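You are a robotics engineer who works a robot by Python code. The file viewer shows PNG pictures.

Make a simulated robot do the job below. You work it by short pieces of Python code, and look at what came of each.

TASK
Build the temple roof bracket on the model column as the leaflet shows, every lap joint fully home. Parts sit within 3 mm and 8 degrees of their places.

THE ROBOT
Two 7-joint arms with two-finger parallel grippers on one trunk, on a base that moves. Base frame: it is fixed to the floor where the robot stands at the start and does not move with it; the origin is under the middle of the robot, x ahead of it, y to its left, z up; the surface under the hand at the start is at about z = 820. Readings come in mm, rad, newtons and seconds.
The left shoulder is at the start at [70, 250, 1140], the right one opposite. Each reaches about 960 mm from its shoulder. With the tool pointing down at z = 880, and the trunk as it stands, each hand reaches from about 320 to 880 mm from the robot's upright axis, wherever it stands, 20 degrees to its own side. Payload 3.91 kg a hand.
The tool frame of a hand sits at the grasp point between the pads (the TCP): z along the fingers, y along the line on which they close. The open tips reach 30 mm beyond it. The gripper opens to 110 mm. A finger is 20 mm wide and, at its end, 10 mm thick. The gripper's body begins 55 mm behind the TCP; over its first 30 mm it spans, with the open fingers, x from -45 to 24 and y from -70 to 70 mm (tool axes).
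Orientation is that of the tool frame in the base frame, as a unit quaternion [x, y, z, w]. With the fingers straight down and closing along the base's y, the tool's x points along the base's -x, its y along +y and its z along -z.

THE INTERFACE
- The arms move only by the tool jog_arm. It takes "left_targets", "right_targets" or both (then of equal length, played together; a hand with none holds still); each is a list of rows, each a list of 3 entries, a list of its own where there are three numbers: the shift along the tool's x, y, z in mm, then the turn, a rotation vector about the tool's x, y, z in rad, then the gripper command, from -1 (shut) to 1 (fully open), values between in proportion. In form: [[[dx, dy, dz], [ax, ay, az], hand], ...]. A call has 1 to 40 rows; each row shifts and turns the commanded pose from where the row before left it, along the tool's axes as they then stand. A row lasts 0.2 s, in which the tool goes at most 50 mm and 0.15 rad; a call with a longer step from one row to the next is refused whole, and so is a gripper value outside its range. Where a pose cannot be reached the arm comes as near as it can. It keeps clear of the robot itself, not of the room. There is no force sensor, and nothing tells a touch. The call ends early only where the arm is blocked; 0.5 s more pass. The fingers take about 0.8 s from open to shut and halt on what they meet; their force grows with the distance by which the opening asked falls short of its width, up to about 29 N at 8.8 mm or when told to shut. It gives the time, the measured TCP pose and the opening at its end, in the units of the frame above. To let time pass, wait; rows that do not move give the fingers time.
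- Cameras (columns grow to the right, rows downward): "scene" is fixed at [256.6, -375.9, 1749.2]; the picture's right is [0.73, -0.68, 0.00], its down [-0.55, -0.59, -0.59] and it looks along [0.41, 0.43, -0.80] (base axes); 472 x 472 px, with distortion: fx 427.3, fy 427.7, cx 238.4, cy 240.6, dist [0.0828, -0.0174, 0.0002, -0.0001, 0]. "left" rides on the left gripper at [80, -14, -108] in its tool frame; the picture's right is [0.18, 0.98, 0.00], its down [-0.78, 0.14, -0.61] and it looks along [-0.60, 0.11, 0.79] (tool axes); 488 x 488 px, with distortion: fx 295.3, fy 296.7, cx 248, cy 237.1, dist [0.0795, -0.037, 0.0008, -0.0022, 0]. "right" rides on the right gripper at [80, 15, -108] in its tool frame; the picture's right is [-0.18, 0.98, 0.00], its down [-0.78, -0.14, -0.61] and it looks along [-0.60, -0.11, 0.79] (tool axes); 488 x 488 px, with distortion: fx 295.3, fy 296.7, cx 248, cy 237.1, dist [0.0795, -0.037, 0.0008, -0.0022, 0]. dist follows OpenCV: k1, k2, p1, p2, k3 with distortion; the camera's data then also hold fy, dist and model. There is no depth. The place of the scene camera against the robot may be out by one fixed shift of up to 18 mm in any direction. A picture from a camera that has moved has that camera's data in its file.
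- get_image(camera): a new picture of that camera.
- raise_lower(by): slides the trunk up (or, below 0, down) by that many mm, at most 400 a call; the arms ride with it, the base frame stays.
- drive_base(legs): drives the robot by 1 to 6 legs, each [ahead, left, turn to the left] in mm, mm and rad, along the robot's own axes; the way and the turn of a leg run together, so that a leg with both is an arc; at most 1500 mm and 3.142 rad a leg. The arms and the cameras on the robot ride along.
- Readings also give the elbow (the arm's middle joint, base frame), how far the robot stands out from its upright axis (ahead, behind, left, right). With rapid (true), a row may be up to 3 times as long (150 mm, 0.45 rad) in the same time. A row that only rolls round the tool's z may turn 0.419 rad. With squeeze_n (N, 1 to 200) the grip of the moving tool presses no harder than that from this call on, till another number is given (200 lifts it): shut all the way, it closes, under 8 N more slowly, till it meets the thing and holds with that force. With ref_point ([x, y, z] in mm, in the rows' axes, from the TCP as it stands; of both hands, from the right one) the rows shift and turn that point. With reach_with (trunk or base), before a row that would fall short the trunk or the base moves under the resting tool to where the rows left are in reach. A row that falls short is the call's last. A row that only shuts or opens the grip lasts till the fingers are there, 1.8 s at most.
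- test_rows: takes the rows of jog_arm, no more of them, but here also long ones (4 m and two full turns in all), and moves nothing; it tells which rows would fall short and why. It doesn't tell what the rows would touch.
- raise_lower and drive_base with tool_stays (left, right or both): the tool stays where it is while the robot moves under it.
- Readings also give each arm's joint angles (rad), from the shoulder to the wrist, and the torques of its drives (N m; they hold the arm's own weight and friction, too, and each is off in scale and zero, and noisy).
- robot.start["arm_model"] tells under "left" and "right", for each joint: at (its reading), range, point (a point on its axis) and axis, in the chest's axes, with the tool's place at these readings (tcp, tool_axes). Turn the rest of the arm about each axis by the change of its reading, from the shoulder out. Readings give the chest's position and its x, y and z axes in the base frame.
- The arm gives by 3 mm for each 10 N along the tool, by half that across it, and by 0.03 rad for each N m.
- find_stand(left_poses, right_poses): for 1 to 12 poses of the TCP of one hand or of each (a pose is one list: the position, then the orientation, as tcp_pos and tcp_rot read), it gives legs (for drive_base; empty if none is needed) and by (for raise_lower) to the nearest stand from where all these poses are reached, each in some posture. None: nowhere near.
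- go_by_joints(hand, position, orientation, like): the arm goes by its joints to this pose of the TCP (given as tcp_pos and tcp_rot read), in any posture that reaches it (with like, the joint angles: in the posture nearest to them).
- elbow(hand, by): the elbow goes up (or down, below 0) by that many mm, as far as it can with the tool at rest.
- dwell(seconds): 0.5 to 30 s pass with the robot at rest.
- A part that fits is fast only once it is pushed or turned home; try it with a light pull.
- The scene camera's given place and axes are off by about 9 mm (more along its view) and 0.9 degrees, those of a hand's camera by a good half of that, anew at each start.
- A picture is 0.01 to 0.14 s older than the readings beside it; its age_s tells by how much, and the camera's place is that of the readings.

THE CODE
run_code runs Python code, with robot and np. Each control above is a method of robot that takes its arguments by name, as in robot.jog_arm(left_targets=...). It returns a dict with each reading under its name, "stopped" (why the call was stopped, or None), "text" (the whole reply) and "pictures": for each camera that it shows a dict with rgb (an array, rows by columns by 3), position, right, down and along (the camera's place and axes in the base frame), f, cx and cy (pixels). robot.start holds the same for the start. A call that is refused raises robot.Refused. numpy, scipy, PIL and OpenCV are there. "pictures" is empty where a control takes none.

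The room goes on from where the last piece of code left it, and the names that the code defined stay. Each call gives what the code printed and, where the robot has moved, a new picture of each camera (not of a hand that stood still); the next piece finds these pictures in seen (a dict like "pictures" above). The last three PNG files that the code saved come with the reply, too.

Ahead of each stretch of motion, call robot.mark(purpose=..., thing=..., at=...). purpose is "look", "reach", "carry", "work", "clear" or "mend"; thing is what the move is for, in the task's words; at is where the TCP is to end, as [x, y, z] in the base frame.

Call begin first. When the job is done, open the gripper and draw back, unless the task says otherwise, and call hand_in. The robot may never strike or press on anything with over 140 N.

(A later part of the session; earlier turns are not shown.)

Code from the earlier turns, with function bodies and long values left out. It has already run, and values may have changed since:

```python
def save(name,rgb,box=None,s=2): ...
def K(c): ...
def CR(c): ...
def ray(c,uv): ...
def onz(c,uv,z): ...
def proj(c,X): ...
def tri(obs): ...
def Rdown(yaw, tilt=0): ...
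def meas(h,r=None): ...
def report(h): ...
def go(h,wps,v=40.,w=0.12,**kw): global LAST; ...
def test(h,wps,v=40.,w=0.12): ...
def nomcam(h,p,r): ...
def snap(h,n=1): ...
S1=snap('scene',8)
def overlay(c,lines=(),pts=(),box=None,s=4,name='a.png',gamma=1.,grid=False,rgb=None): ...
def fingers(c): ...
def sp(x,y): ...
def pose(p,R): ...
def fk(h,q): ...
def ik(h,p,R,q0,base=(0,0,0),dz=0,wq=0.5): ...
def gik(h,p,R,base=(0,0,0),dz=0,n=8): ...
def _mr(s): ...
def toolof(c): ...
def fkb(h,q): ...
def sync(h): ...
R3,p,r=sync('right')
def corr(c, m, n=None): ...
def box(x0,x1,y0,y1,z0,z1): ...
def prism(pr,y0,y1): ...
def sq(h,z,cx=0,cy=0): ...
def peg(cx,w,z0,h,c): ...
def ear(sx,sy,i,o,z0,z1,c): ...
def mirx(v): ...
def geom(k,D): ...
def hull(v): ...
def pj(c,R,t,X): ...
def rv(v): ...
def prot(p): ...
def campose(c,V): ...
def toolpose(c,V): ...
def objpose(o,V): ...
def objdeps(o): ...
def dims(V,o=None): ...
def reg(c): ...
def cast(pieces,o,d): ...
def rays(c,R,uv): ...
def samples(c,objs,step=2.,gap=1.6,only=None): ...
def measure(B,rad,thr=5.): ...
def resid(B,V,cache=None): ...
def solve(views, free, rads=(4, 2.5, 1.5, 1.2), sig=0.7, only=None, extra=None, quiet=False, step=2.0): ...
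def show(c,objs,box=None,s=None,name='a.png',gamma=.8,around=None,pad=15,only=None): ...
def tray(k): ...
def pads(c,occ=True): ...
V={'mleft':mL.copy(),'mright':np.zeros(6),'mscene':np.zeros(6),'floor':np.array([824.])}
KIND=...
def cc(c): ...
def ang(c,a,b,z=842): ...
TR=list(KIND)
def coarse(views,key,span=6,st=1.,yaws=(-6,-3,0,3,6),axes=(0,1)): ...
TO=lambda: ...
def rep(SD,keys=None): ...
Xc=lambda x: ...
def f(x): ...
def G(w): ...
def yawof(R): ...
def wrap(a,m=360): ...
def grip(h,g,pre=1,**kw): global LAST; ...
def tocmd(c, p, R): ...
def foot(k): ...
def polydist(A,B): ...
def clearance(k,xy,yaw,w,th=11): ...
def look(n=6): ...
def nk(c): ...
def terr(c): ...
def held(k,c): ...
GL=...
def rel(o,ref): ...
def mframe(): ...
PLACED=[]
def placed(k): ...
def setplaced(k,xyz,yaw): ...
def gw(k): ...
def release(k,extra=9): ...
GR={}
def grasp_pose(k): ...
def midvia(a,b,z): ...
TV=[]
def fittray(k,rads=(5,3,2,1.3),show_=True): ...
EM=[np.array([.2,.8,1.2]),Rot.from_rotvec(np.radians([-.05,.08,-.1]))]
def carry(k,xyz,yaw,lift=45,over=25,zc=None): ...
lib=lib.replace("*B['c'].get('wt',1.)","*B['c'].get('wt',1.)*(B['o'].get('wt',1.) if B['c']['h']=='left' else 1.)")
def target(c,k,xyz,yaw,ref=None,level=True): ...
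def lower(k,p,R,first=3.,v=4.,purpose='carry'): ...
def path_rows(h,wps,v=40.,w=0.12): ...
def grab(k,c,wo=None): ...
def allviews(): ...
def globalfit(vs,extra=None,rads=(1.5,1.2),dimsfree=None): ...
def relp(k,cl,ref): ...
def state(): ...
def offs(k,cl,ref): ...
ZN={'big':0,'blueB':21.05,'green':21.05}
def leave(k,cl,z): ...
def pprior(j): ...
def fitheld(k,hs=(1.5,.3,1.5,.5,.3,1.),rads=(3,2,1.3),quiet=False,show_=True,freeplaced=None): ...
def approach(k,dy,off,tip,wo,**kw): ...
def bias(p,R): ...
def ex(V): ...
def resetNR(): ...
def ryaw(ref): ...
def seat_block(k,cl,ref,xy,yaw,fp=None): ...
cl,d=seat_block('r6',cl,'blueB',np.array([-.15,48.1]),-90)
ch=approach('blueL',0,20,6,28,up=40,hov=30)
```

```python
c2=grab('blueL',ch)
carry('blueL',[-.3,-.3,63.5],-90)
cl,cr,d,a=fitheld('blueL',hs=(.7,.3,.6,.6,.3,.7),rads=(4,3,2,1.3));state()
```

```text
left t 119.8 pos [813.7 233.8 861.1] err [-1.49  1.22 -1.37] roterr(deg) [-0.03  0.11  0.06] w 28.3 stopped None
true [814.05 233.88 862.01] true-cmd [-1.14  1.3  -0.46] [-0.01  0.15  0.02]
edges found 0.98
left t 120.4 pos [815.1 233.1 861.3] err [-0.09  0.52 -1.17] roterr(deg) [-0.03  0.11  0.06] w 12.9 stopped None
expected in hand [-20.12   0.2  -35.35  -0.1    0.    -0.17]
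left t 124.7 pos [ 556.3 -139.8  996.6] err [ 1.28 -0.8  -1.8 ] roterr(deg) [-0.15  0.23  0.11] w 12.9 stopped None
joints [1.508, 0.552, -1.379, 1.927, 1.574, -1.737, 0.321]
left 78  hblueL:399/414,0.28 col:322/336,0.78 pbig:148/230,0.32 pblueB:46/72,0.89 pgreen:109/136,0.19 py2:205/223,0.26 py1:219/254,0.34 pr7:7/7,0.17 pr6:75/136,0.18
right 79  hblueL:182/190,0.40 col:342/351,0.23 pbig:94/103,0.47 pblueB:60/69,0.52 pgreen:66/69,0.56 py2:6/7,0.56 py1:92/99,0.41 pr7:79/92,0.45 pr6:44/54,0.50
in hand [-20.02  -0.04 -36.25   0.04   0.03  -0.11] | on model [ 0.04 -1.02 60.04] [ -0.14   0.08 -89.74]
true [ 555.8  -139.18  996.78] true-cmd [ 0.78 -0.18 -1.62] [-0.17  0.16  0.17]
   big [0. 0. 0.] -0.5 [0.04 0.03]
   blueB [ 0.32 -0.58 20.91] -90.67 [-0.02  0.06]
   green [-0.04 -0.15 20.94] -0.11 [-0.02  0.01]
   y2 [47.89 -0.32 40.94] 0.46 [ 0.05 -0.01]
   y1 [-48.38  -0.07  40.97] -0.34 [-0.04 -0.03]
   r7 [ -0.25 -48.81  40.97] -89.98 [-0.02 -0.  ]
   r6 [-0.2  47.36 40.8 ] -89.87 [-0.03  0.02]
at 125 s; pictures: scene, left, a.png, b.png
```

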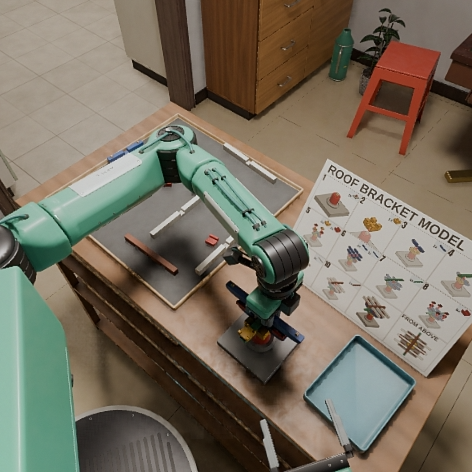

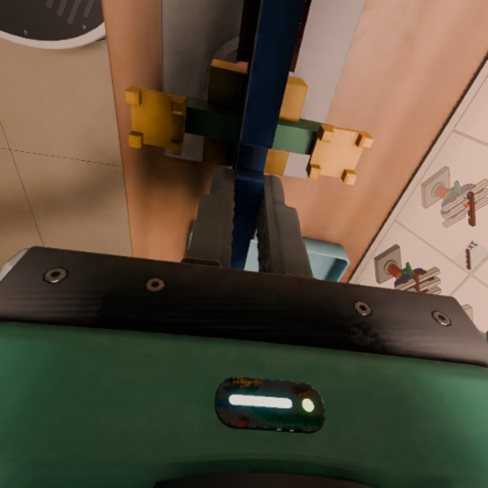

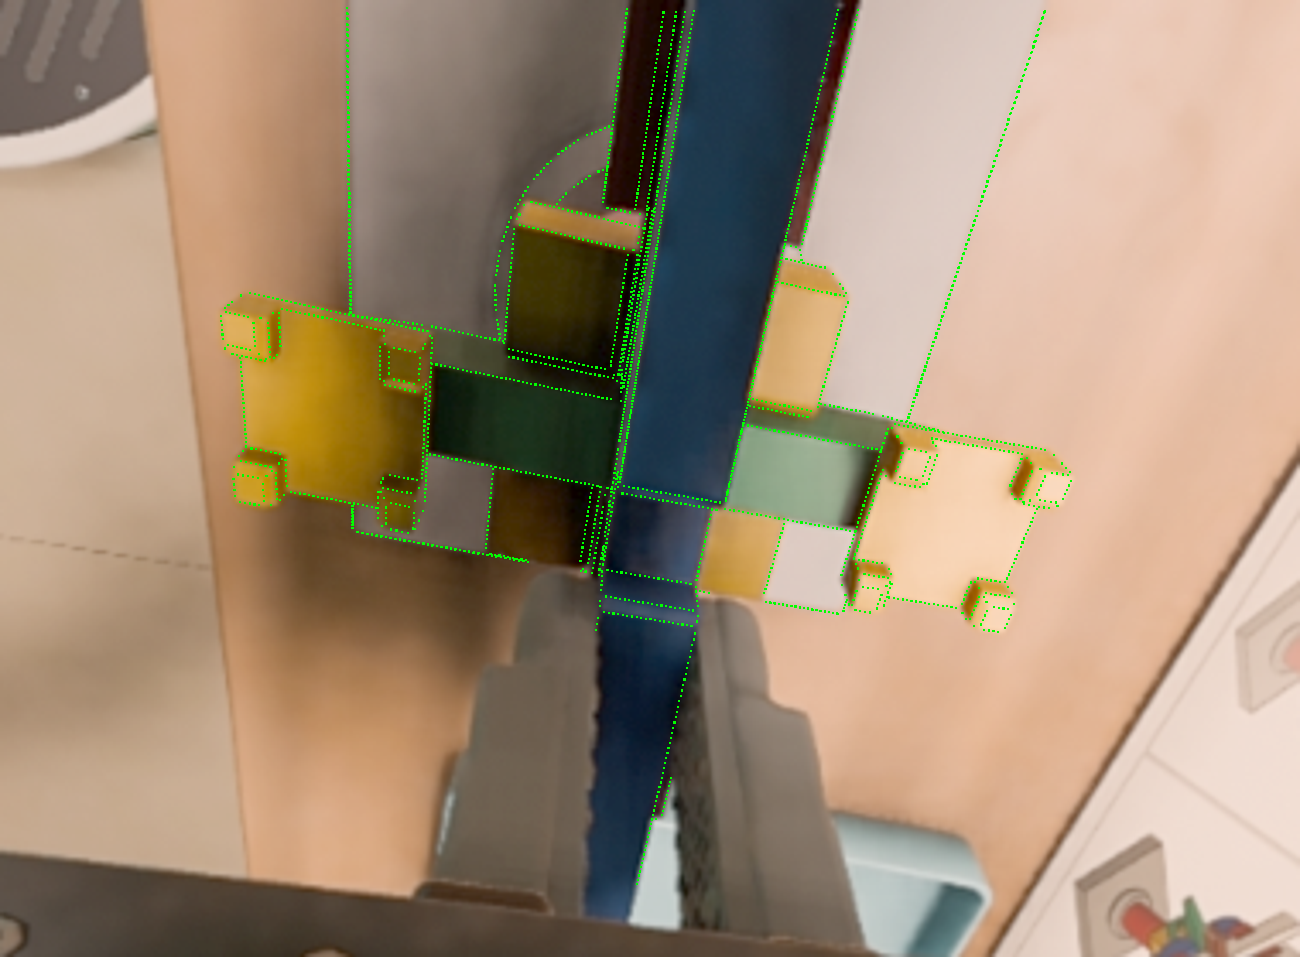

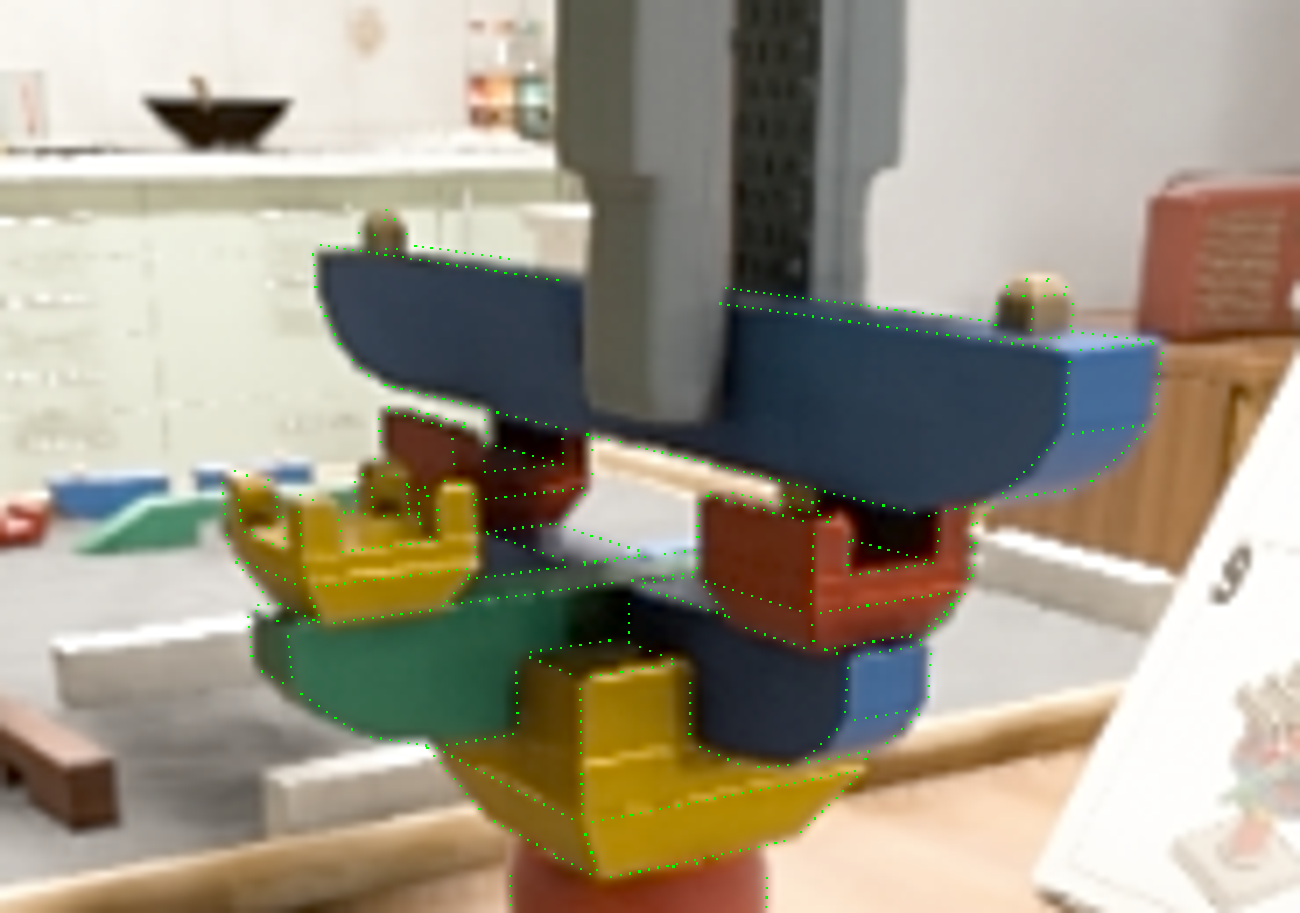

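```python
def mp(j):
    Rm,tm=mframe();return Rm.T@(V['p'+j][:3]-tm)
def hp(k,cl):
    Rm,tm=mframe();Ro,to=objpose(held(k,cl),V);M=Rm.T@Ro
    return Rm.T@(to-tm),np.degrees(np.arctan2(M[1,0],M[0,0])),np.degrees(np.arcsin(M[2,0]))
def two(a,b,yc):
    A,B=mp(a),mp(b);d=B-A   # a: +y block, b: -y block
    return np.array([(A[0]+B[0])/2,yc]),np.degrees(np.arctan2(d[1],d[0]))
def step(k,cl,tf,z,first,v=3.,purpose='carry',gain=1.,show_=False,hs=(.2,.1,.2,.25,.1,.3)):
    xy,yaw=tf();d,y,t=hp(k,cl);xy2=d[:2]+gain*(xy-d[:2])
    p,R=target(cl,k,[xy2[0],xy2[1],z],y+gain*wrap(yaw-y));lower(k,p,R,first=first,v=v,purpose=purpose)
    cl,cr,_,_=fitheld(k,hs=hs,quiet=True,show_=show_);xy,yaw=tf();d,y,t=hp(k,cl)
    print('>>',k,'off',d[:2]-xy,'yaw off',round(wrap(y-yaw),2),'z',round(d[2],2),'pitch',round(t,2));return cl,d[:2]-xy,d[2]
yc=lambda:(mp('y1')[1]+mp('y2')[1])/2
tf=lambda:two('r6','r7',yc())
cl,e,z=step('blueL',cl,tf,53.3,.8)
assert np.abs(e).max()<1.2 and z<55
cl,e,z=step('blueL',cl,tf,50.9,9,gain=.8,show_=True);state()
```

```text
left t 126.7 pos [ 553.8 -138.8  990.1] err [-0.34 -0.2  -1.54] roterr(deg) [ 0.06 -0.01  0.47] w 12.9 stopped None
in hand [-20.    -0.02 -36.24  -0.02   0.03  -0.19] | on model [-0.56 -0.39 55.04] [  0.38  -0.07 -89.87]
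true [ 554.84 -138.83  991.65] true-cmd [ 0.71 -0.23  0.  ] [ 0.13 -0.09  0.4 ]
>> blueL off [0.02 0.11] yaw off 0.12 z 55.04 pitch -0.2
Traceback (most recent call last):
  File "code59", line 18, in <module>
    assert np.abs(e).max()<1.2 and z<55
           ^^^^^^^^^^^^^^^^^^^^^^^^^^^^
AssertionError
at 127 s; pictures: scene, left
```

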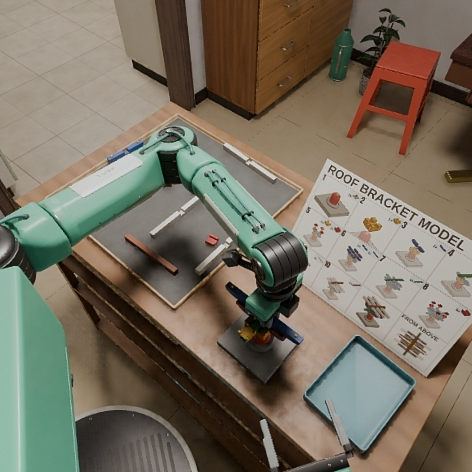

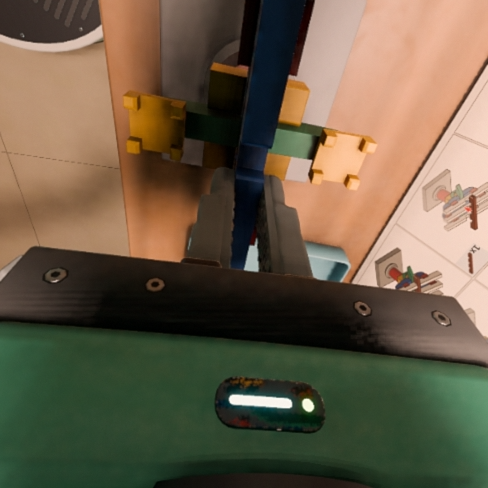

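```python
cl,e,z=step('blueL',cl,tf,50.8,9,gain=.8,show_=True);state()
```

```text
left t 127.7 pos [ 554.5 -138.2  986.9] err [ 0.24  0.35 -0.58] roterr(deg) [0.18 0.14 0.08] w 12.9 stopped None
in hand [-19.95   0.   -36.33  -0.06   0.02  -0.25] | on model [-0.61 -0.26 50.89] [ -0.09  -0.   -90.39]
true [ 554.79 -138.53  987.66] true-cmd [0.53 0.03 0.18] [ 0.13 -0.02  0.01]
>> blueL off [-0.06  0.28] yaw off -0.24 z 50.89 pitch 0.06
   big [0. 0. 0.] -0.54 [0.04 0.05]
   blueB [ 0.13 -0.49 20.94] -90.42 [-0.01 -0.01]
   green [-0.04 -0.11 21.03] -0.2 [-0.04  0.  ]
   y2 [47.86 -0.36 40.99] 0.42 [ 0.02 -0.02]
   y1 [-48.4    0.01  40.92] -0.48 [ 0.02 -0.03]
   r7 [ -0.4  -48.81  40.94] -89.85 [-0.   -0.01]
   r6 [-0.15 47.6  40.81] -90.09 [-0.01  0.05]
at 128 s; pictures: scene, left, a.png, b.png
```

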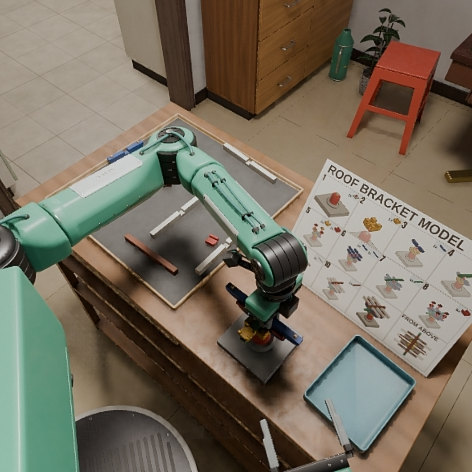

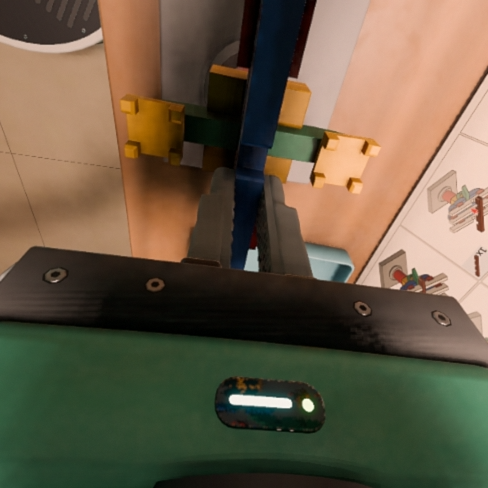

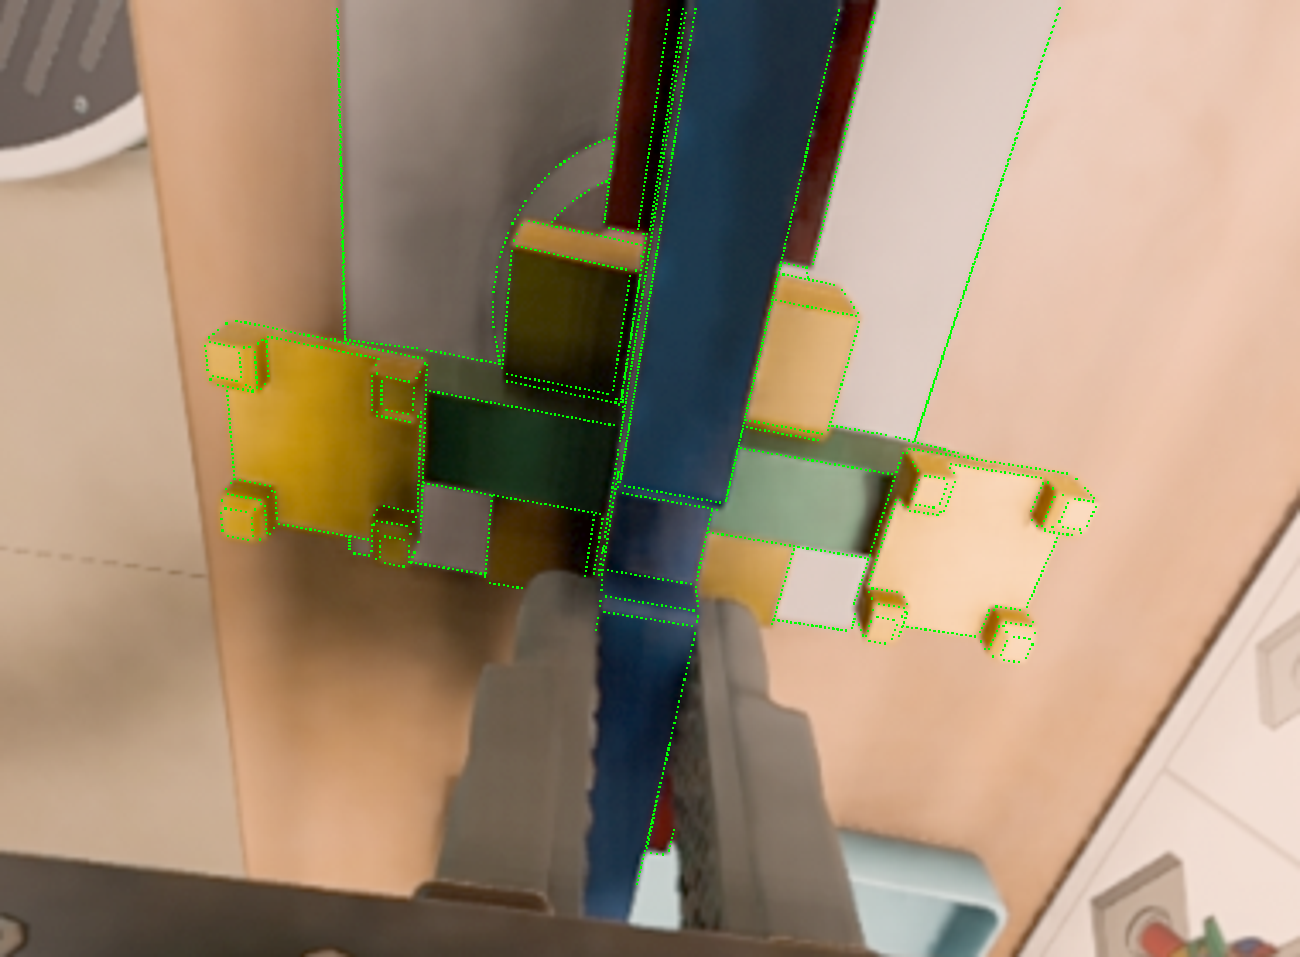

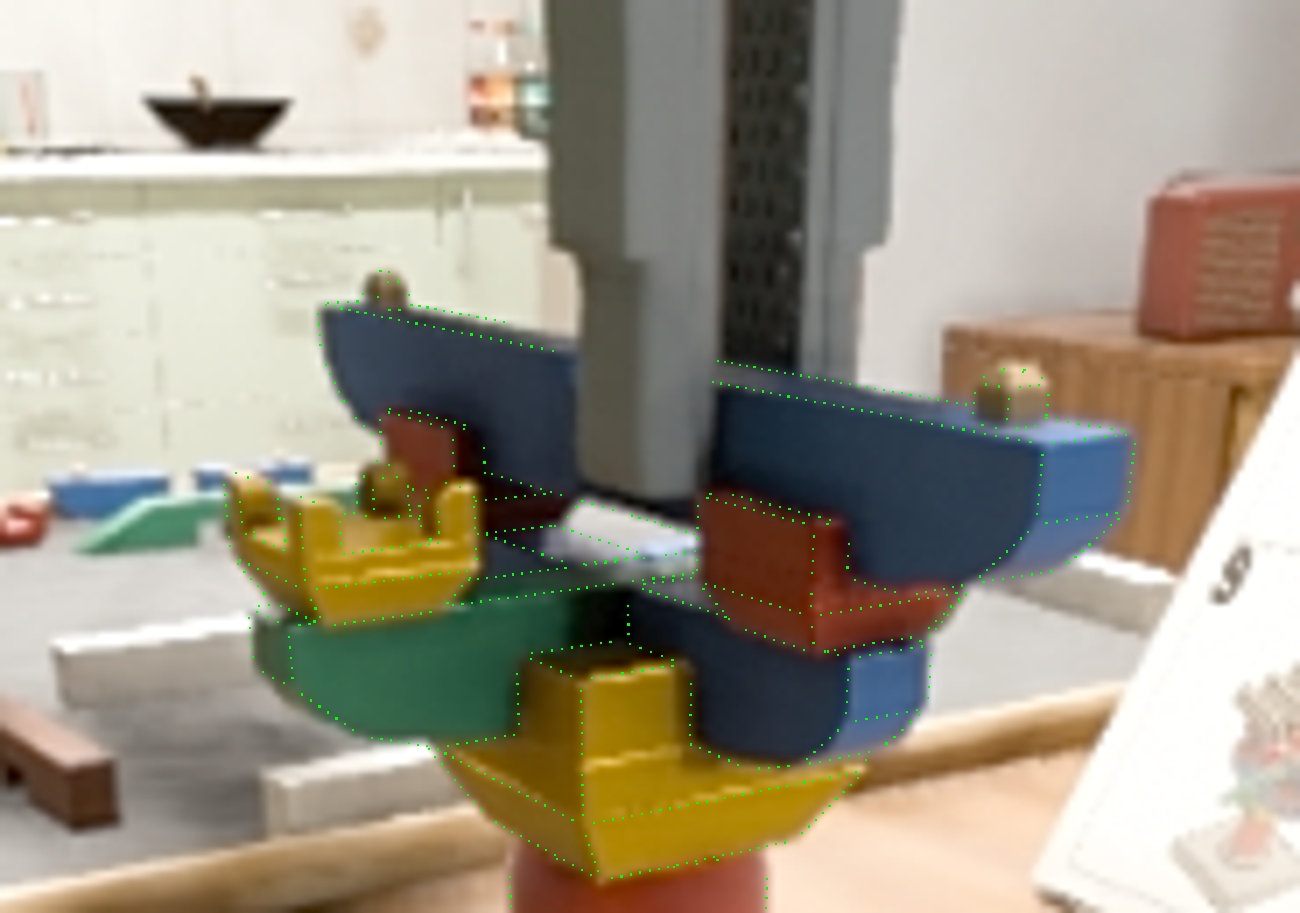

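```python
leave('blueL',cl,51.05);release('blueL',10)
ch=approach('blueC',0,20,9,28,up=42,hov=29)
```

```text
left t 128.2 pos [ 554.2 -138.5  986.7] err [-0.06  0.05 -0.78] roterr(deg) [0.18 0.14 0.08] w 24.0 stopped None
finger clearance [(np.float64(36.9), 'whiteA'), (np.float64(46.4), 'r5')] yaw 5.6
left t 132.9 pos [805.4 344.4 894.9] err [-0.85 -1.7   0.38] roterr(deg) [-0.01  0.28  0.28] w 28.0 stopped None
left 84  tblueC:372/391,0.36 tbeak:1/1,0.43 twhiteA:80/81,0.21 tr4:58/84,0.31 tr5:211/221,0.29
true [805.67 345.35 895.64] true-cmd [-0.59 -0.76  1.11] [-0.09  0.2   0.29]
blueC [785.69 344.44   5.71] moved [-0.15 -0.03  0.16]
at 133 s; pictures: scene, left, a.png
```

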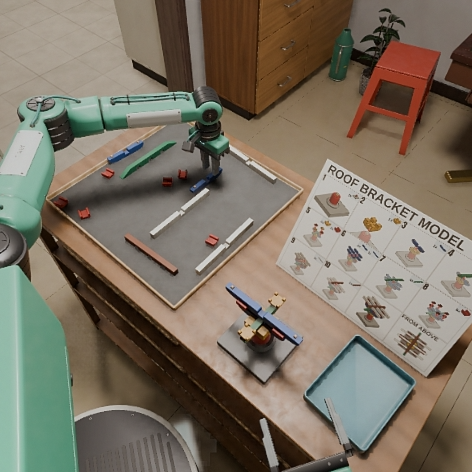

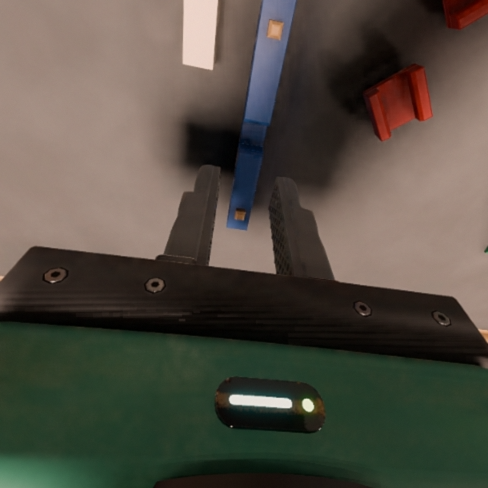

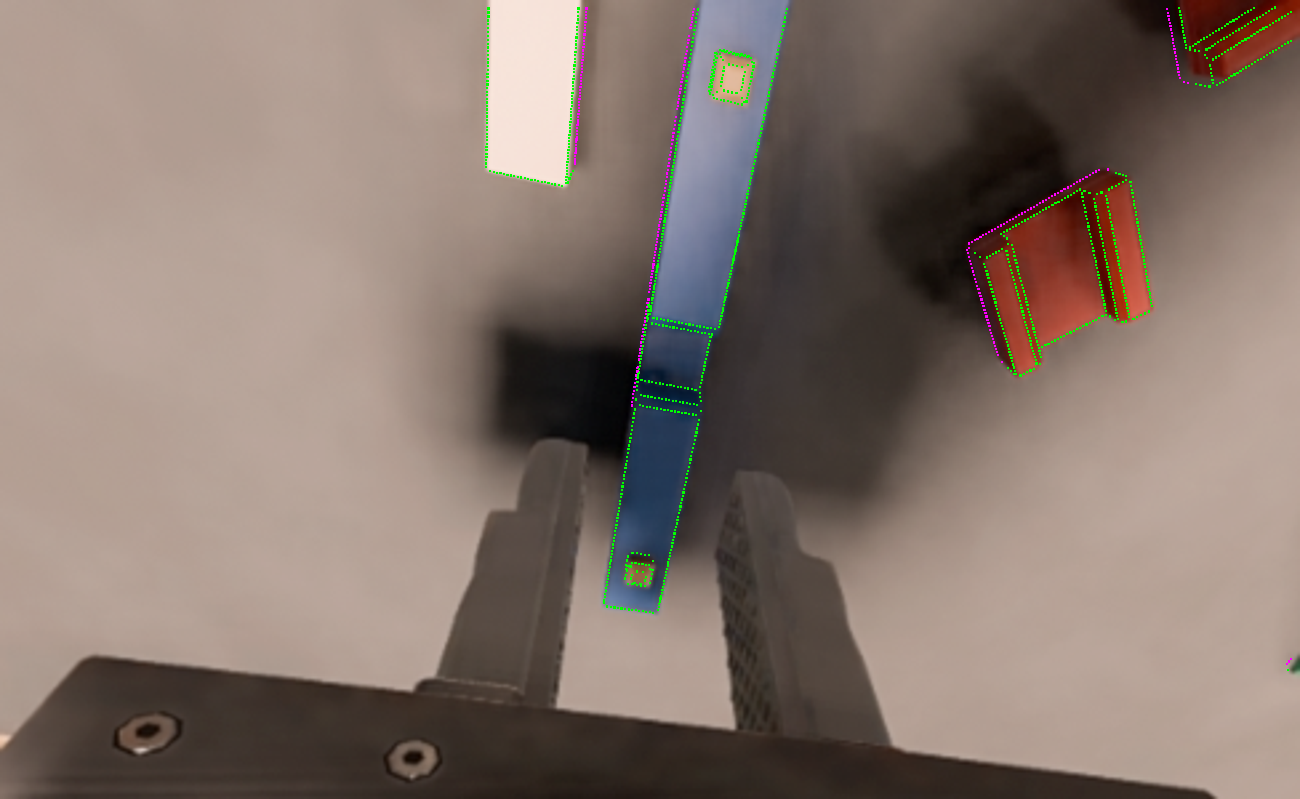

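```python
GR['blueC'].update(off=24.5,tip=8.5);EM[0]=np.array([.4,.2,0.])
c2=grab('blueC',ch)
carry('blueC',[47.6,-.4,64.5],-90,over=32)
cl,cr,d,a=fitheld('blueC',hs=(.7,.3,.6,.6,.3,.7),rads=(4,3,2,1.3));state()
```

```text
left t 134.2 pos [809.4 348.5 863.5] err [-1.26  0.87 -0.61] roterr(deg) [0.02 0.09 0.42] w 28.0 stopped None
true [809.23 347.75 864.36] true-cmd [-1.42  0.11  0.24] [0.14 0.21 0.33]
edges found 0.95
left t 135.3 pos [809.6 348.3 863.9] err [-1.06  0.67 -0.21] roterr(deg) [0.13 0.33 0.42] w 12.6 stopped None
expected in hand [-23.77   0.2  -37.62  -0.1    0.     0.02]
left t 140.0 pos [ 603.6 -137.9 1001.3] err [ 0.95 -0.13 -1.33] roterr(deg) [-0.04  0.16  0.27] w 12.6 stopped None
joints [1.511, 0.565, -1.365, 1.81, 1.562, -1.751, 0.188]
left 86  hblueC:431/497,0.33 col:262/264,0.55 pbig:246/262,0.36 pblueB:61/80,1.27 pgreen:127/131,0.25 py2:97/110,0.24 py1:287/294,0.30 pr7:100/106,0.17 pr6:91/93,0.27 pblueL:407/421,0.28
right 87  hblueC:104/111,0.44 col:337/350,0.42 pbig:94/103,0.41 pblueB:60/68,0.47 pgreen:61/66,0.41 py1:94/99,0.40 pr7:49/63,0.50 pr6:24/31,0.41 pblueL:198/210,0.36
in hand [-24.    -0.06 -37.98   0.16  -0.03  -0.06] | on model [47.83  0.22 63.32] [ -0.32   0.11 -89.6 ]
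true [ 603.73 -137.08 1001.83] true-cmd [ 1.07  0.69 -0.8 ] [-0.12  0.24  0.19]
   big [0. 0. 0.] -0.34 [ 0.04 -0.01]
   blueB [ 0.52 -0.59 21.  ] -91.05 [-0.03  0.02]
   green [ 0.06 -0.24 20.95] -0.08 [0.05 0.03]
   y2 [47.93 -0.4  40.97] 0.39 [ 0.02 -0.02]
   y1 [-48.36   0.01  41.06] -0.51 [0.03 0.  ]
   r7 [ -0.25 -48.93  40.9 ] -89.78 [ 0.01 -0.03]
   r6 [-0.04 47.54 41.  ] -90.16 [-0.01 -0.02]
   blueL [-0.22  0.31 51.07] -90.26 [-0.12 -0.04]
at 140 s; pictures: scene, left, a.png, b.png
```

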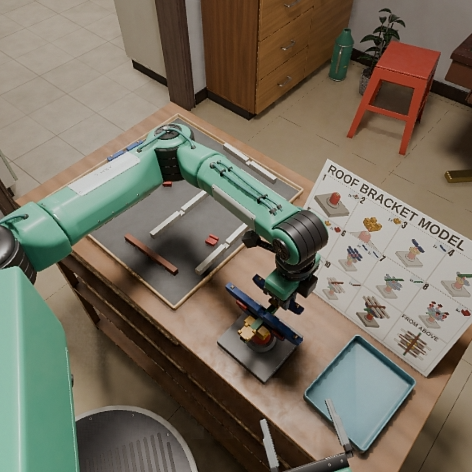

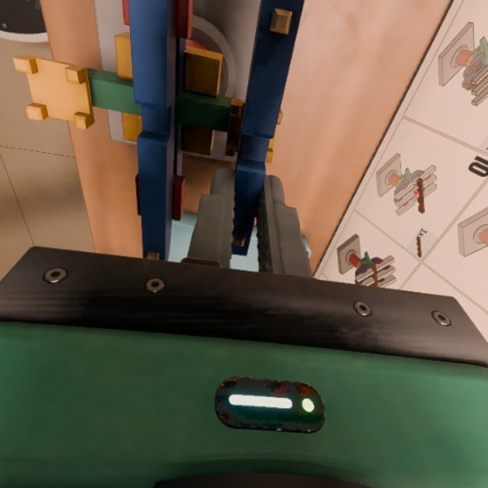

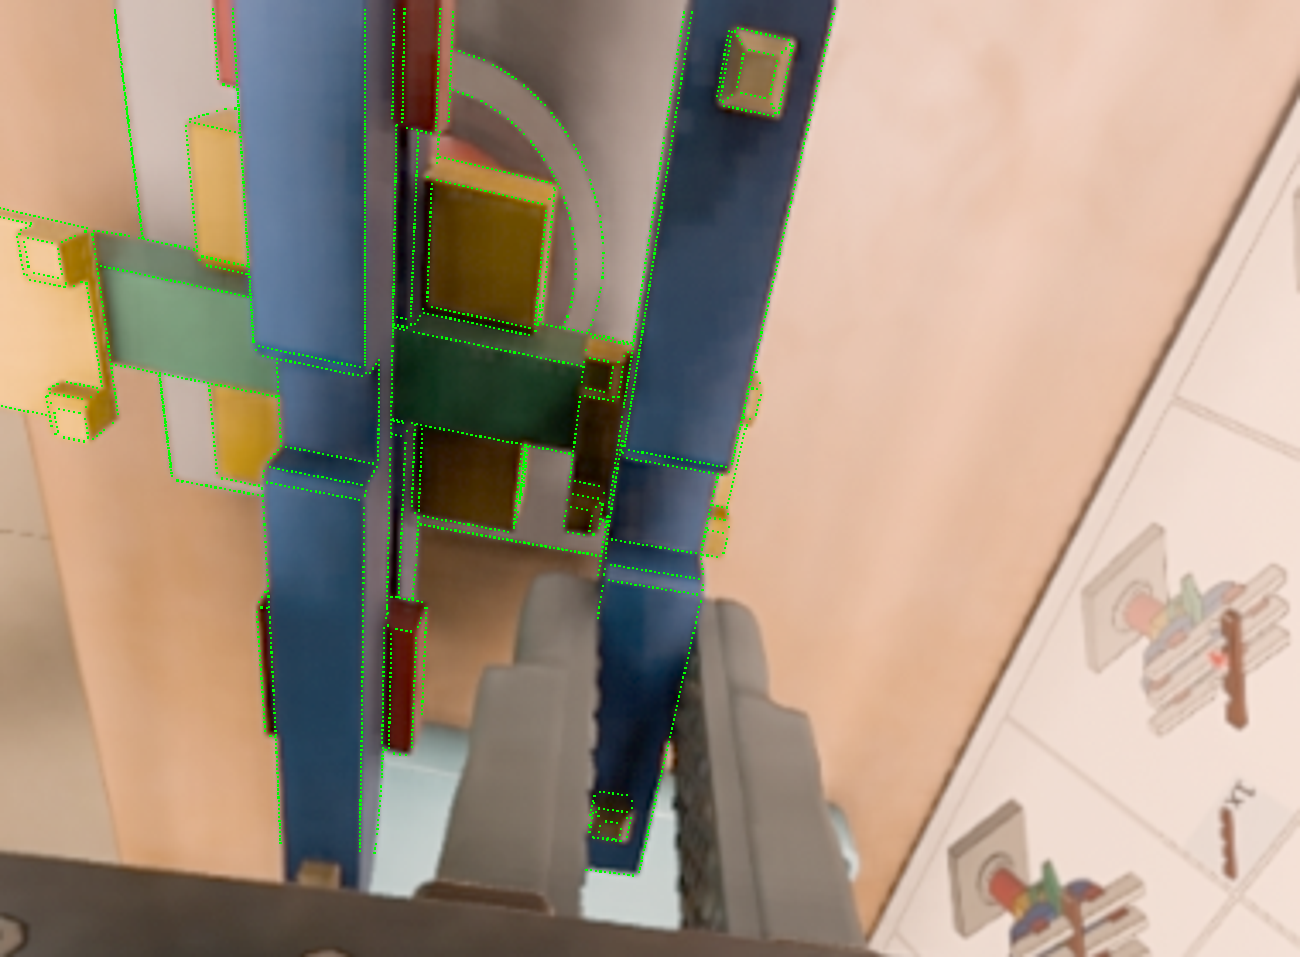

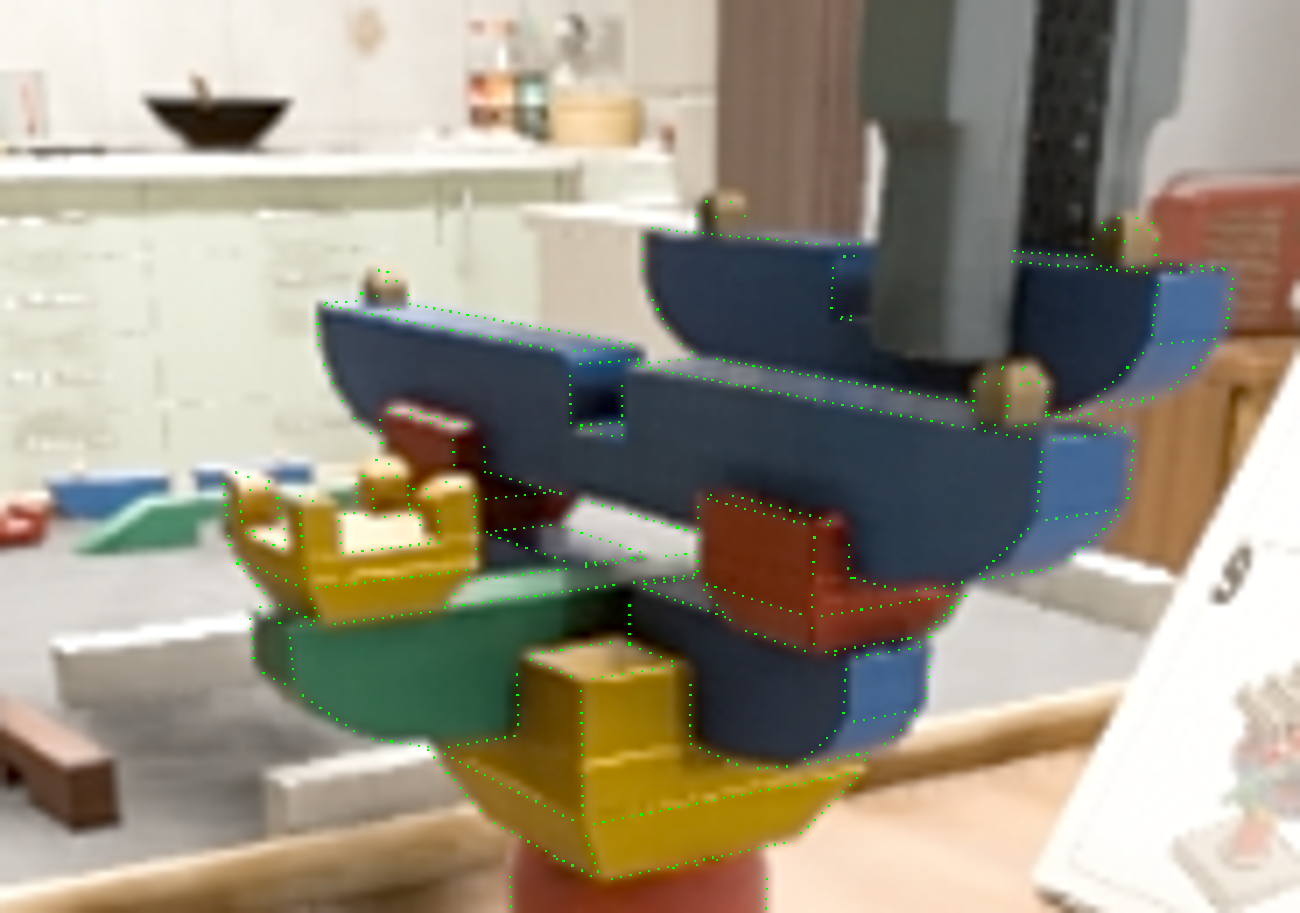

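```python
def one(b): return lambda:(np.array([mp(b)[0],.65*mp(b)[1]+.35*mp('blueL')[1]]),-90.1)
tf=one('y2')
cl,e,z=step('blueC',cl,tf,58.6,2.5)
assert np.abs(e).max()<1.2
cl,e,z=step('blueC',cl,tf,51.3,.6,gain=.8,show_=True);state()
```

```text
left t 141.0 pos [ 603.4 -139.4  996.4] err [ 1.32 -0.8  -1.46] roterr(deg) [0.23 0.02 0.2 ] w 12.6 stopped None
in hand [-24.    -0.05 -38.     0.13  -0.05  -0.06] | on model [47.37  0.13 59.09] [  0.24   0.07 -90.11]
true [ 602.83 -137.47  997.49] true-cmd [ 0.75  1.12 -0.38] [0.09 0.13 0.21]
>> blueC off [-0.19  0.53] yaw off -0.01 z 59.09 pitch -0.2
left t 142.2 pos [ 601.8 -139.5  988.4] err [-0.54 -0.64 -1.75] roterr(deg) [ 0.44 -0.08  0.2 ] w 12.6 stopped None
in hand [-23.98  -0.04 -38.02   0.11  -0.06  -0.1 ] | on model [47.54 -1.05 51.51] [  0.2    0.08 -90.16]
true [ 603.09 -138.63  989.92] true-cmd [ 0.74  0.23 -0.24] [0.31 0.03 0.18]
>> blueC off [-0.04 -0.66] yaw off -0.06 z 51.51 pitch -0.18
   big [0. 0. 0.] -0.45 [0.01 0.01]
   blueB [ 1.27 -0.93 20.92] -92.39 [-0.05 -0.01]
   green [ 0.03 -0.27 20.91] -0.03 [0.02 0.02]
   y2 [47.96 -0.43 40.93] 0.28 [ 0.01 -0.  ]
   y1 [-48.43  -0.01  41.01] -0.57 [0.   0.02]
   r7 [ -0.34 -49.13  40.89] -89.78 [ 0.01 -0.05]
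   r6 [-0.06 47.54 40.98] -90.34 [-0.02  0.02]
   blueL [-0.25  0.32 51.05] -90.28 [-0.13 -0.12]
at 142 s; pictures: scene, left, a.png, b.png
```

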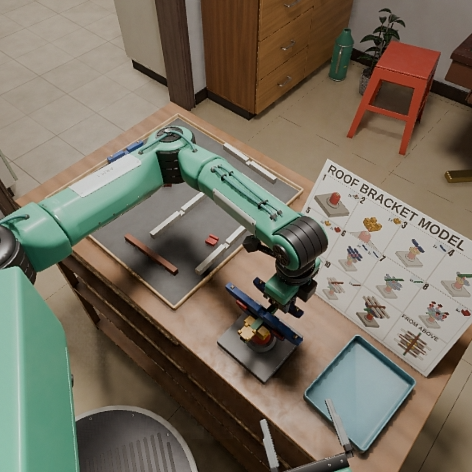

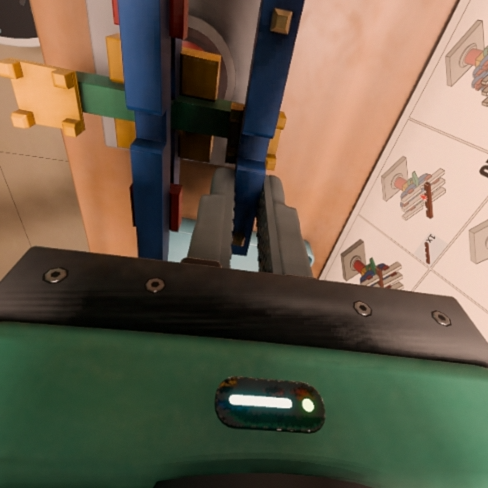

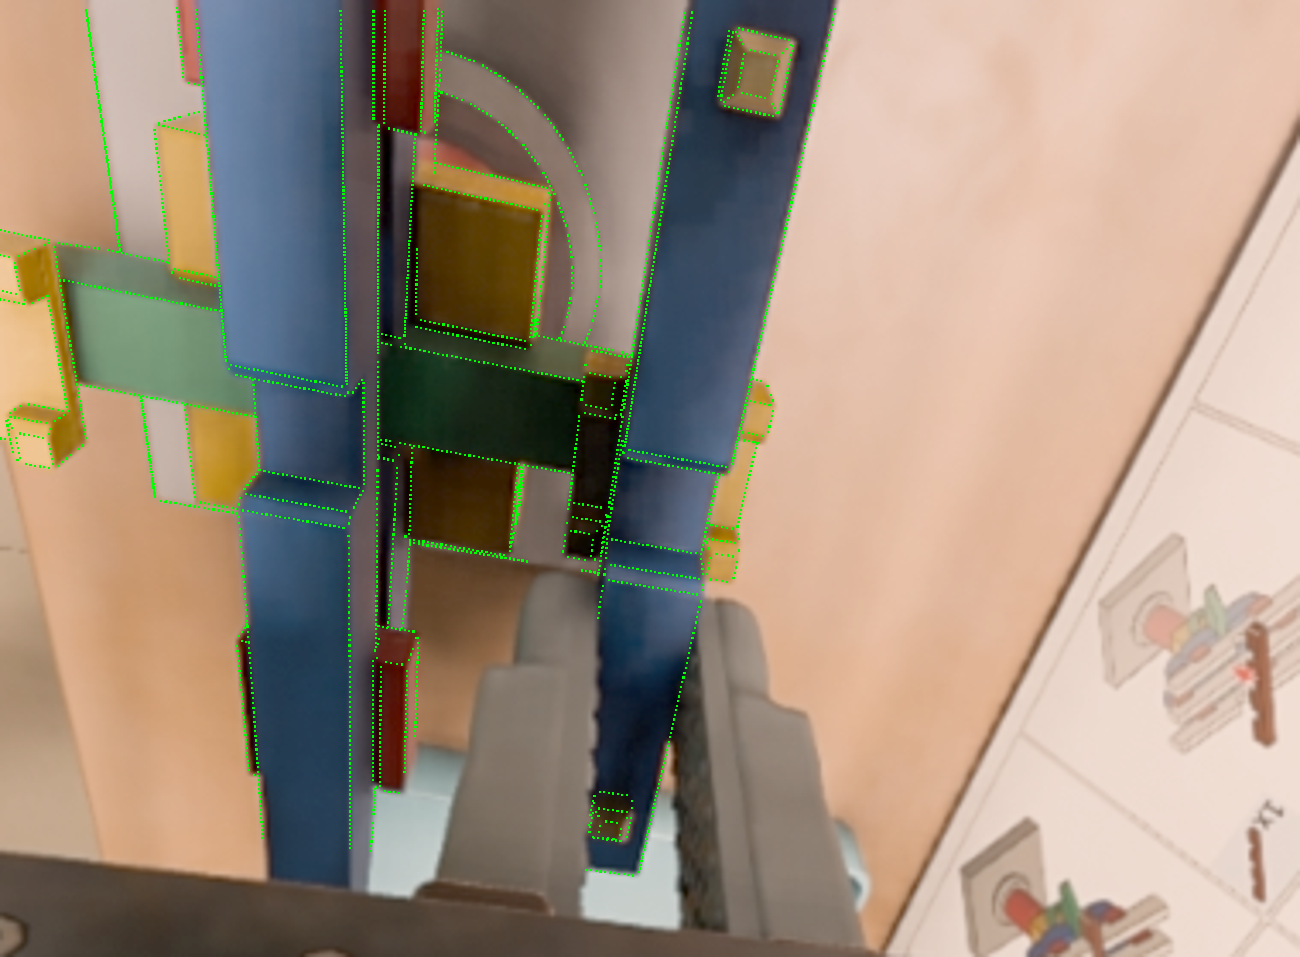

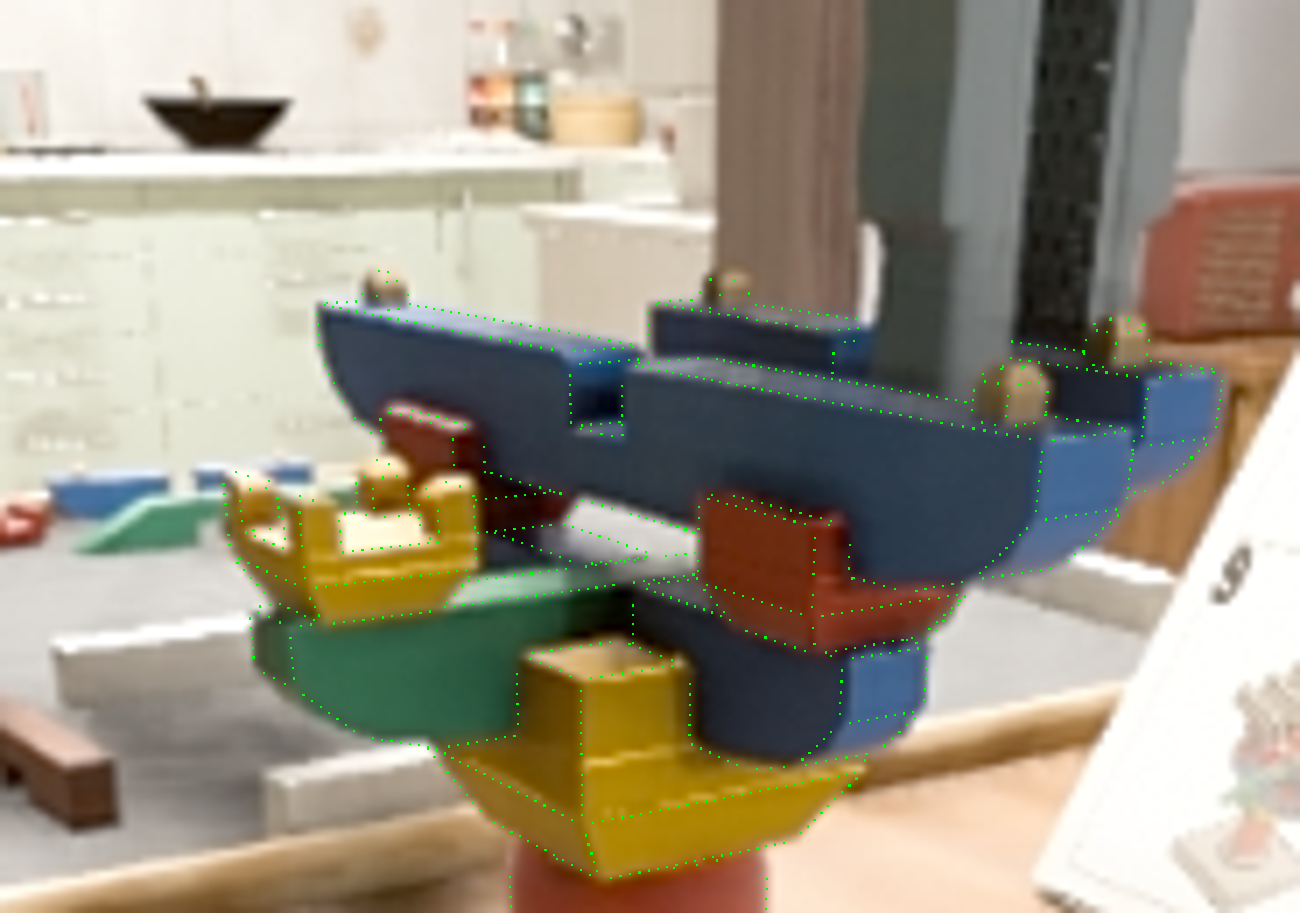

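```python
def setm(j,x,y,yaw):
    Rm,tm=mframe();V['p'+j]=np.r_[tm+Rm@np.array([x,y,ZN[j]]),V['col'][3]+yaw,0,0]
setm('blueB',-.4,-.8,-90.25);ANCH={j:V['p'+j].copy() for j in PLACED}
def placed(k): return dict(kind=KIND[k],how='free',key='p'+k,wt=.1 if k=='blueB' else 1.)
def pprior(j):
    if j not in ANCH: ANCH[j]=V['p'+j].copy()
    ANCH[j]=.85*ANCH[j]+.15*V['p'+j]
    m=ANCH[j].copy();m[2]=V['col'][2]+ZN[j];m[4:]=0;return (m,[.3,.3,.2,.4,.2,.2] if j not in('blueB','big') else [.15,.15,.1,.15,.1,.1])
cl,e,z=step('blueC',cl,tf,51.1,9,gain=.9,show_=False);state()
```

```text
left t 142.7 pos [ 604.2 -137.9  988.5] err [ 1.8   0.24 -1.32] roterr(deg) [0.28 0.3  0.15] w 12.6 stopped None
in hand [-23.98  -0.04 -38.     0.1   -0.06  -0.09] | on model [47.64  0.27 51.52] [ -0.3    0.14 -90.16]
true [ 603.28 -137.1   990.03] true-cmd [0.88 1.05 0.22] [0.18 0.26 0.13]
>> blueC off [0.18 0.62] yaw off -0.06 z 51.52 pitch 0.1
   big [0. 0. 0.] -0.45 [0. 0.]
   blueB [-0.08 -0.57 21.03] -90.22 [-0.01 -0.  ]
   green [-0.04 -0.24 20.97] -0.03 [0.04 0.01]
   y2 [47.8  -0.37 41.01] 0.09 [ 0.   -0.02]
   y1 [-48.47  -0.01  41.06] -0.52 [0.01 0.02]
   r7 [ -0.37 -49.13  40.92] -89.81 [ 0.01 -0.04]
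   r6 [-0.07 47.58 41.05] -90.35 [-0.02 -0.  ]
   blueL [-0.29  0.32 51.11] -90.24 [-0.12 -0.13]
at 143 s; pictures: scene
```

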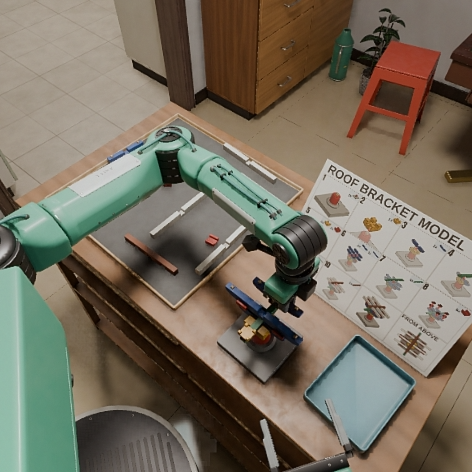

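```python
lib=lib.replace("    if k=='pads':\n","    if k=='rim':\n        a,b,t,h=D['Rx']/2,D['Ry']/2,D['Rt'],D['Rh']\n        return [box(-a,a,s*(b-t),s*b,0,h) for s in(-1,1)]+[box(s*(a-t),s*a,-b,b,0,h) for s in(-1,1)]\n    if k=='pads':\n").replace("'pads':'Fo Fx Fz'","'pads':'Fo Fx Fz','rim':'Rx Ry Rt Rh'");exec(lib)
cs=onz(cc(S1),[sp(26,467),sp(690,40),sp(1316,424),sp(671,1016)],836);print(cs)
ex_=(cs[1]+cs[2]-cs[0]-cs[3])/2;ey=(cs[0]+cs[1]-cs[2]-cs[3])/2
for k,v in dict(Rx=np.linalg.norm(ex_),Ry=np.linalg.norm(ey),Rt=6,Rh=10).items(): V['d'+k]=np.array([float(v)])
V['trim']=np.r_[cs.mean(0)[:2],0,np.degrees(np.arctan2(ex_[1],ex_[0])),0,0];RIM=dict(kind='rim',how='tray',key='trim')
vs=[(c,[dict(o,occ=True) for o in objs]+[RIM]) for c,objs in GL+TV if c['h']!='right' or c is R3]
SD=solve(vs,{'trim':(None,[5,5,0,2,0,0]),'dRx':(None,5),'dRy':(None,5),'dRt':(None,3),'dRh':(None,4)},rads=(6,4,3,2,1.5),quiet=True,step=5);rep(SD)
v=[x for x in vs if x[0]['id']==28][0];show(v[0],v[1],box=(300,60,488,300),name='a.png')
v=[x for x in vs if x[0]['id']==14][0];show(v[0],v[1],box=(330,100,488,300),name='b.png')
Rr,tr_=objpose(RIM,V)
for k in TR:
    f=(foot(k)-tr_[:2])@Rr[:2,:2];print(k,'gap to rim inside',round(min(V['dRx'][0]/2-np.abs(f[:,0]).max(),V['dRy'][0]/2-np.abs(f[:,1]).max())-V['dRt'][0],1),end='; ')
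```

```text
[[406.75 598.25 836.  ]
 [921.75 652.27 836.  ]
 [970.82 126.11 836.  ]
 [458.55  76.05 836.  ]]
Rx=514.90(0.82) Ry=529.37(0.17) Rt=5.60(0.07) Rh=11.08(0.07)
trim [686.74 362.81   0.     5.61   0.     0.  ] [0.41 0.07 0.   0.02 0.   0.  ]
blueA gap to rim inside 2.3; beak gap to rim inside 77.0; brown gap to rim inside 52.5; whiteA gap to rim inside 104.9; whiteB gap to rim inside 18.4; whiteC gap to rim inside -1.4; r1 gap to rim inside 0.4; r2 gap to rim inside 16.8; r3 gap to rim inside 33.4; r4 gap to rim inside 186.8; r5 gap to rim inside 164.2; r8 gap to rim inside 51.9;
at 143 s; pictures: a.png, b.png
```

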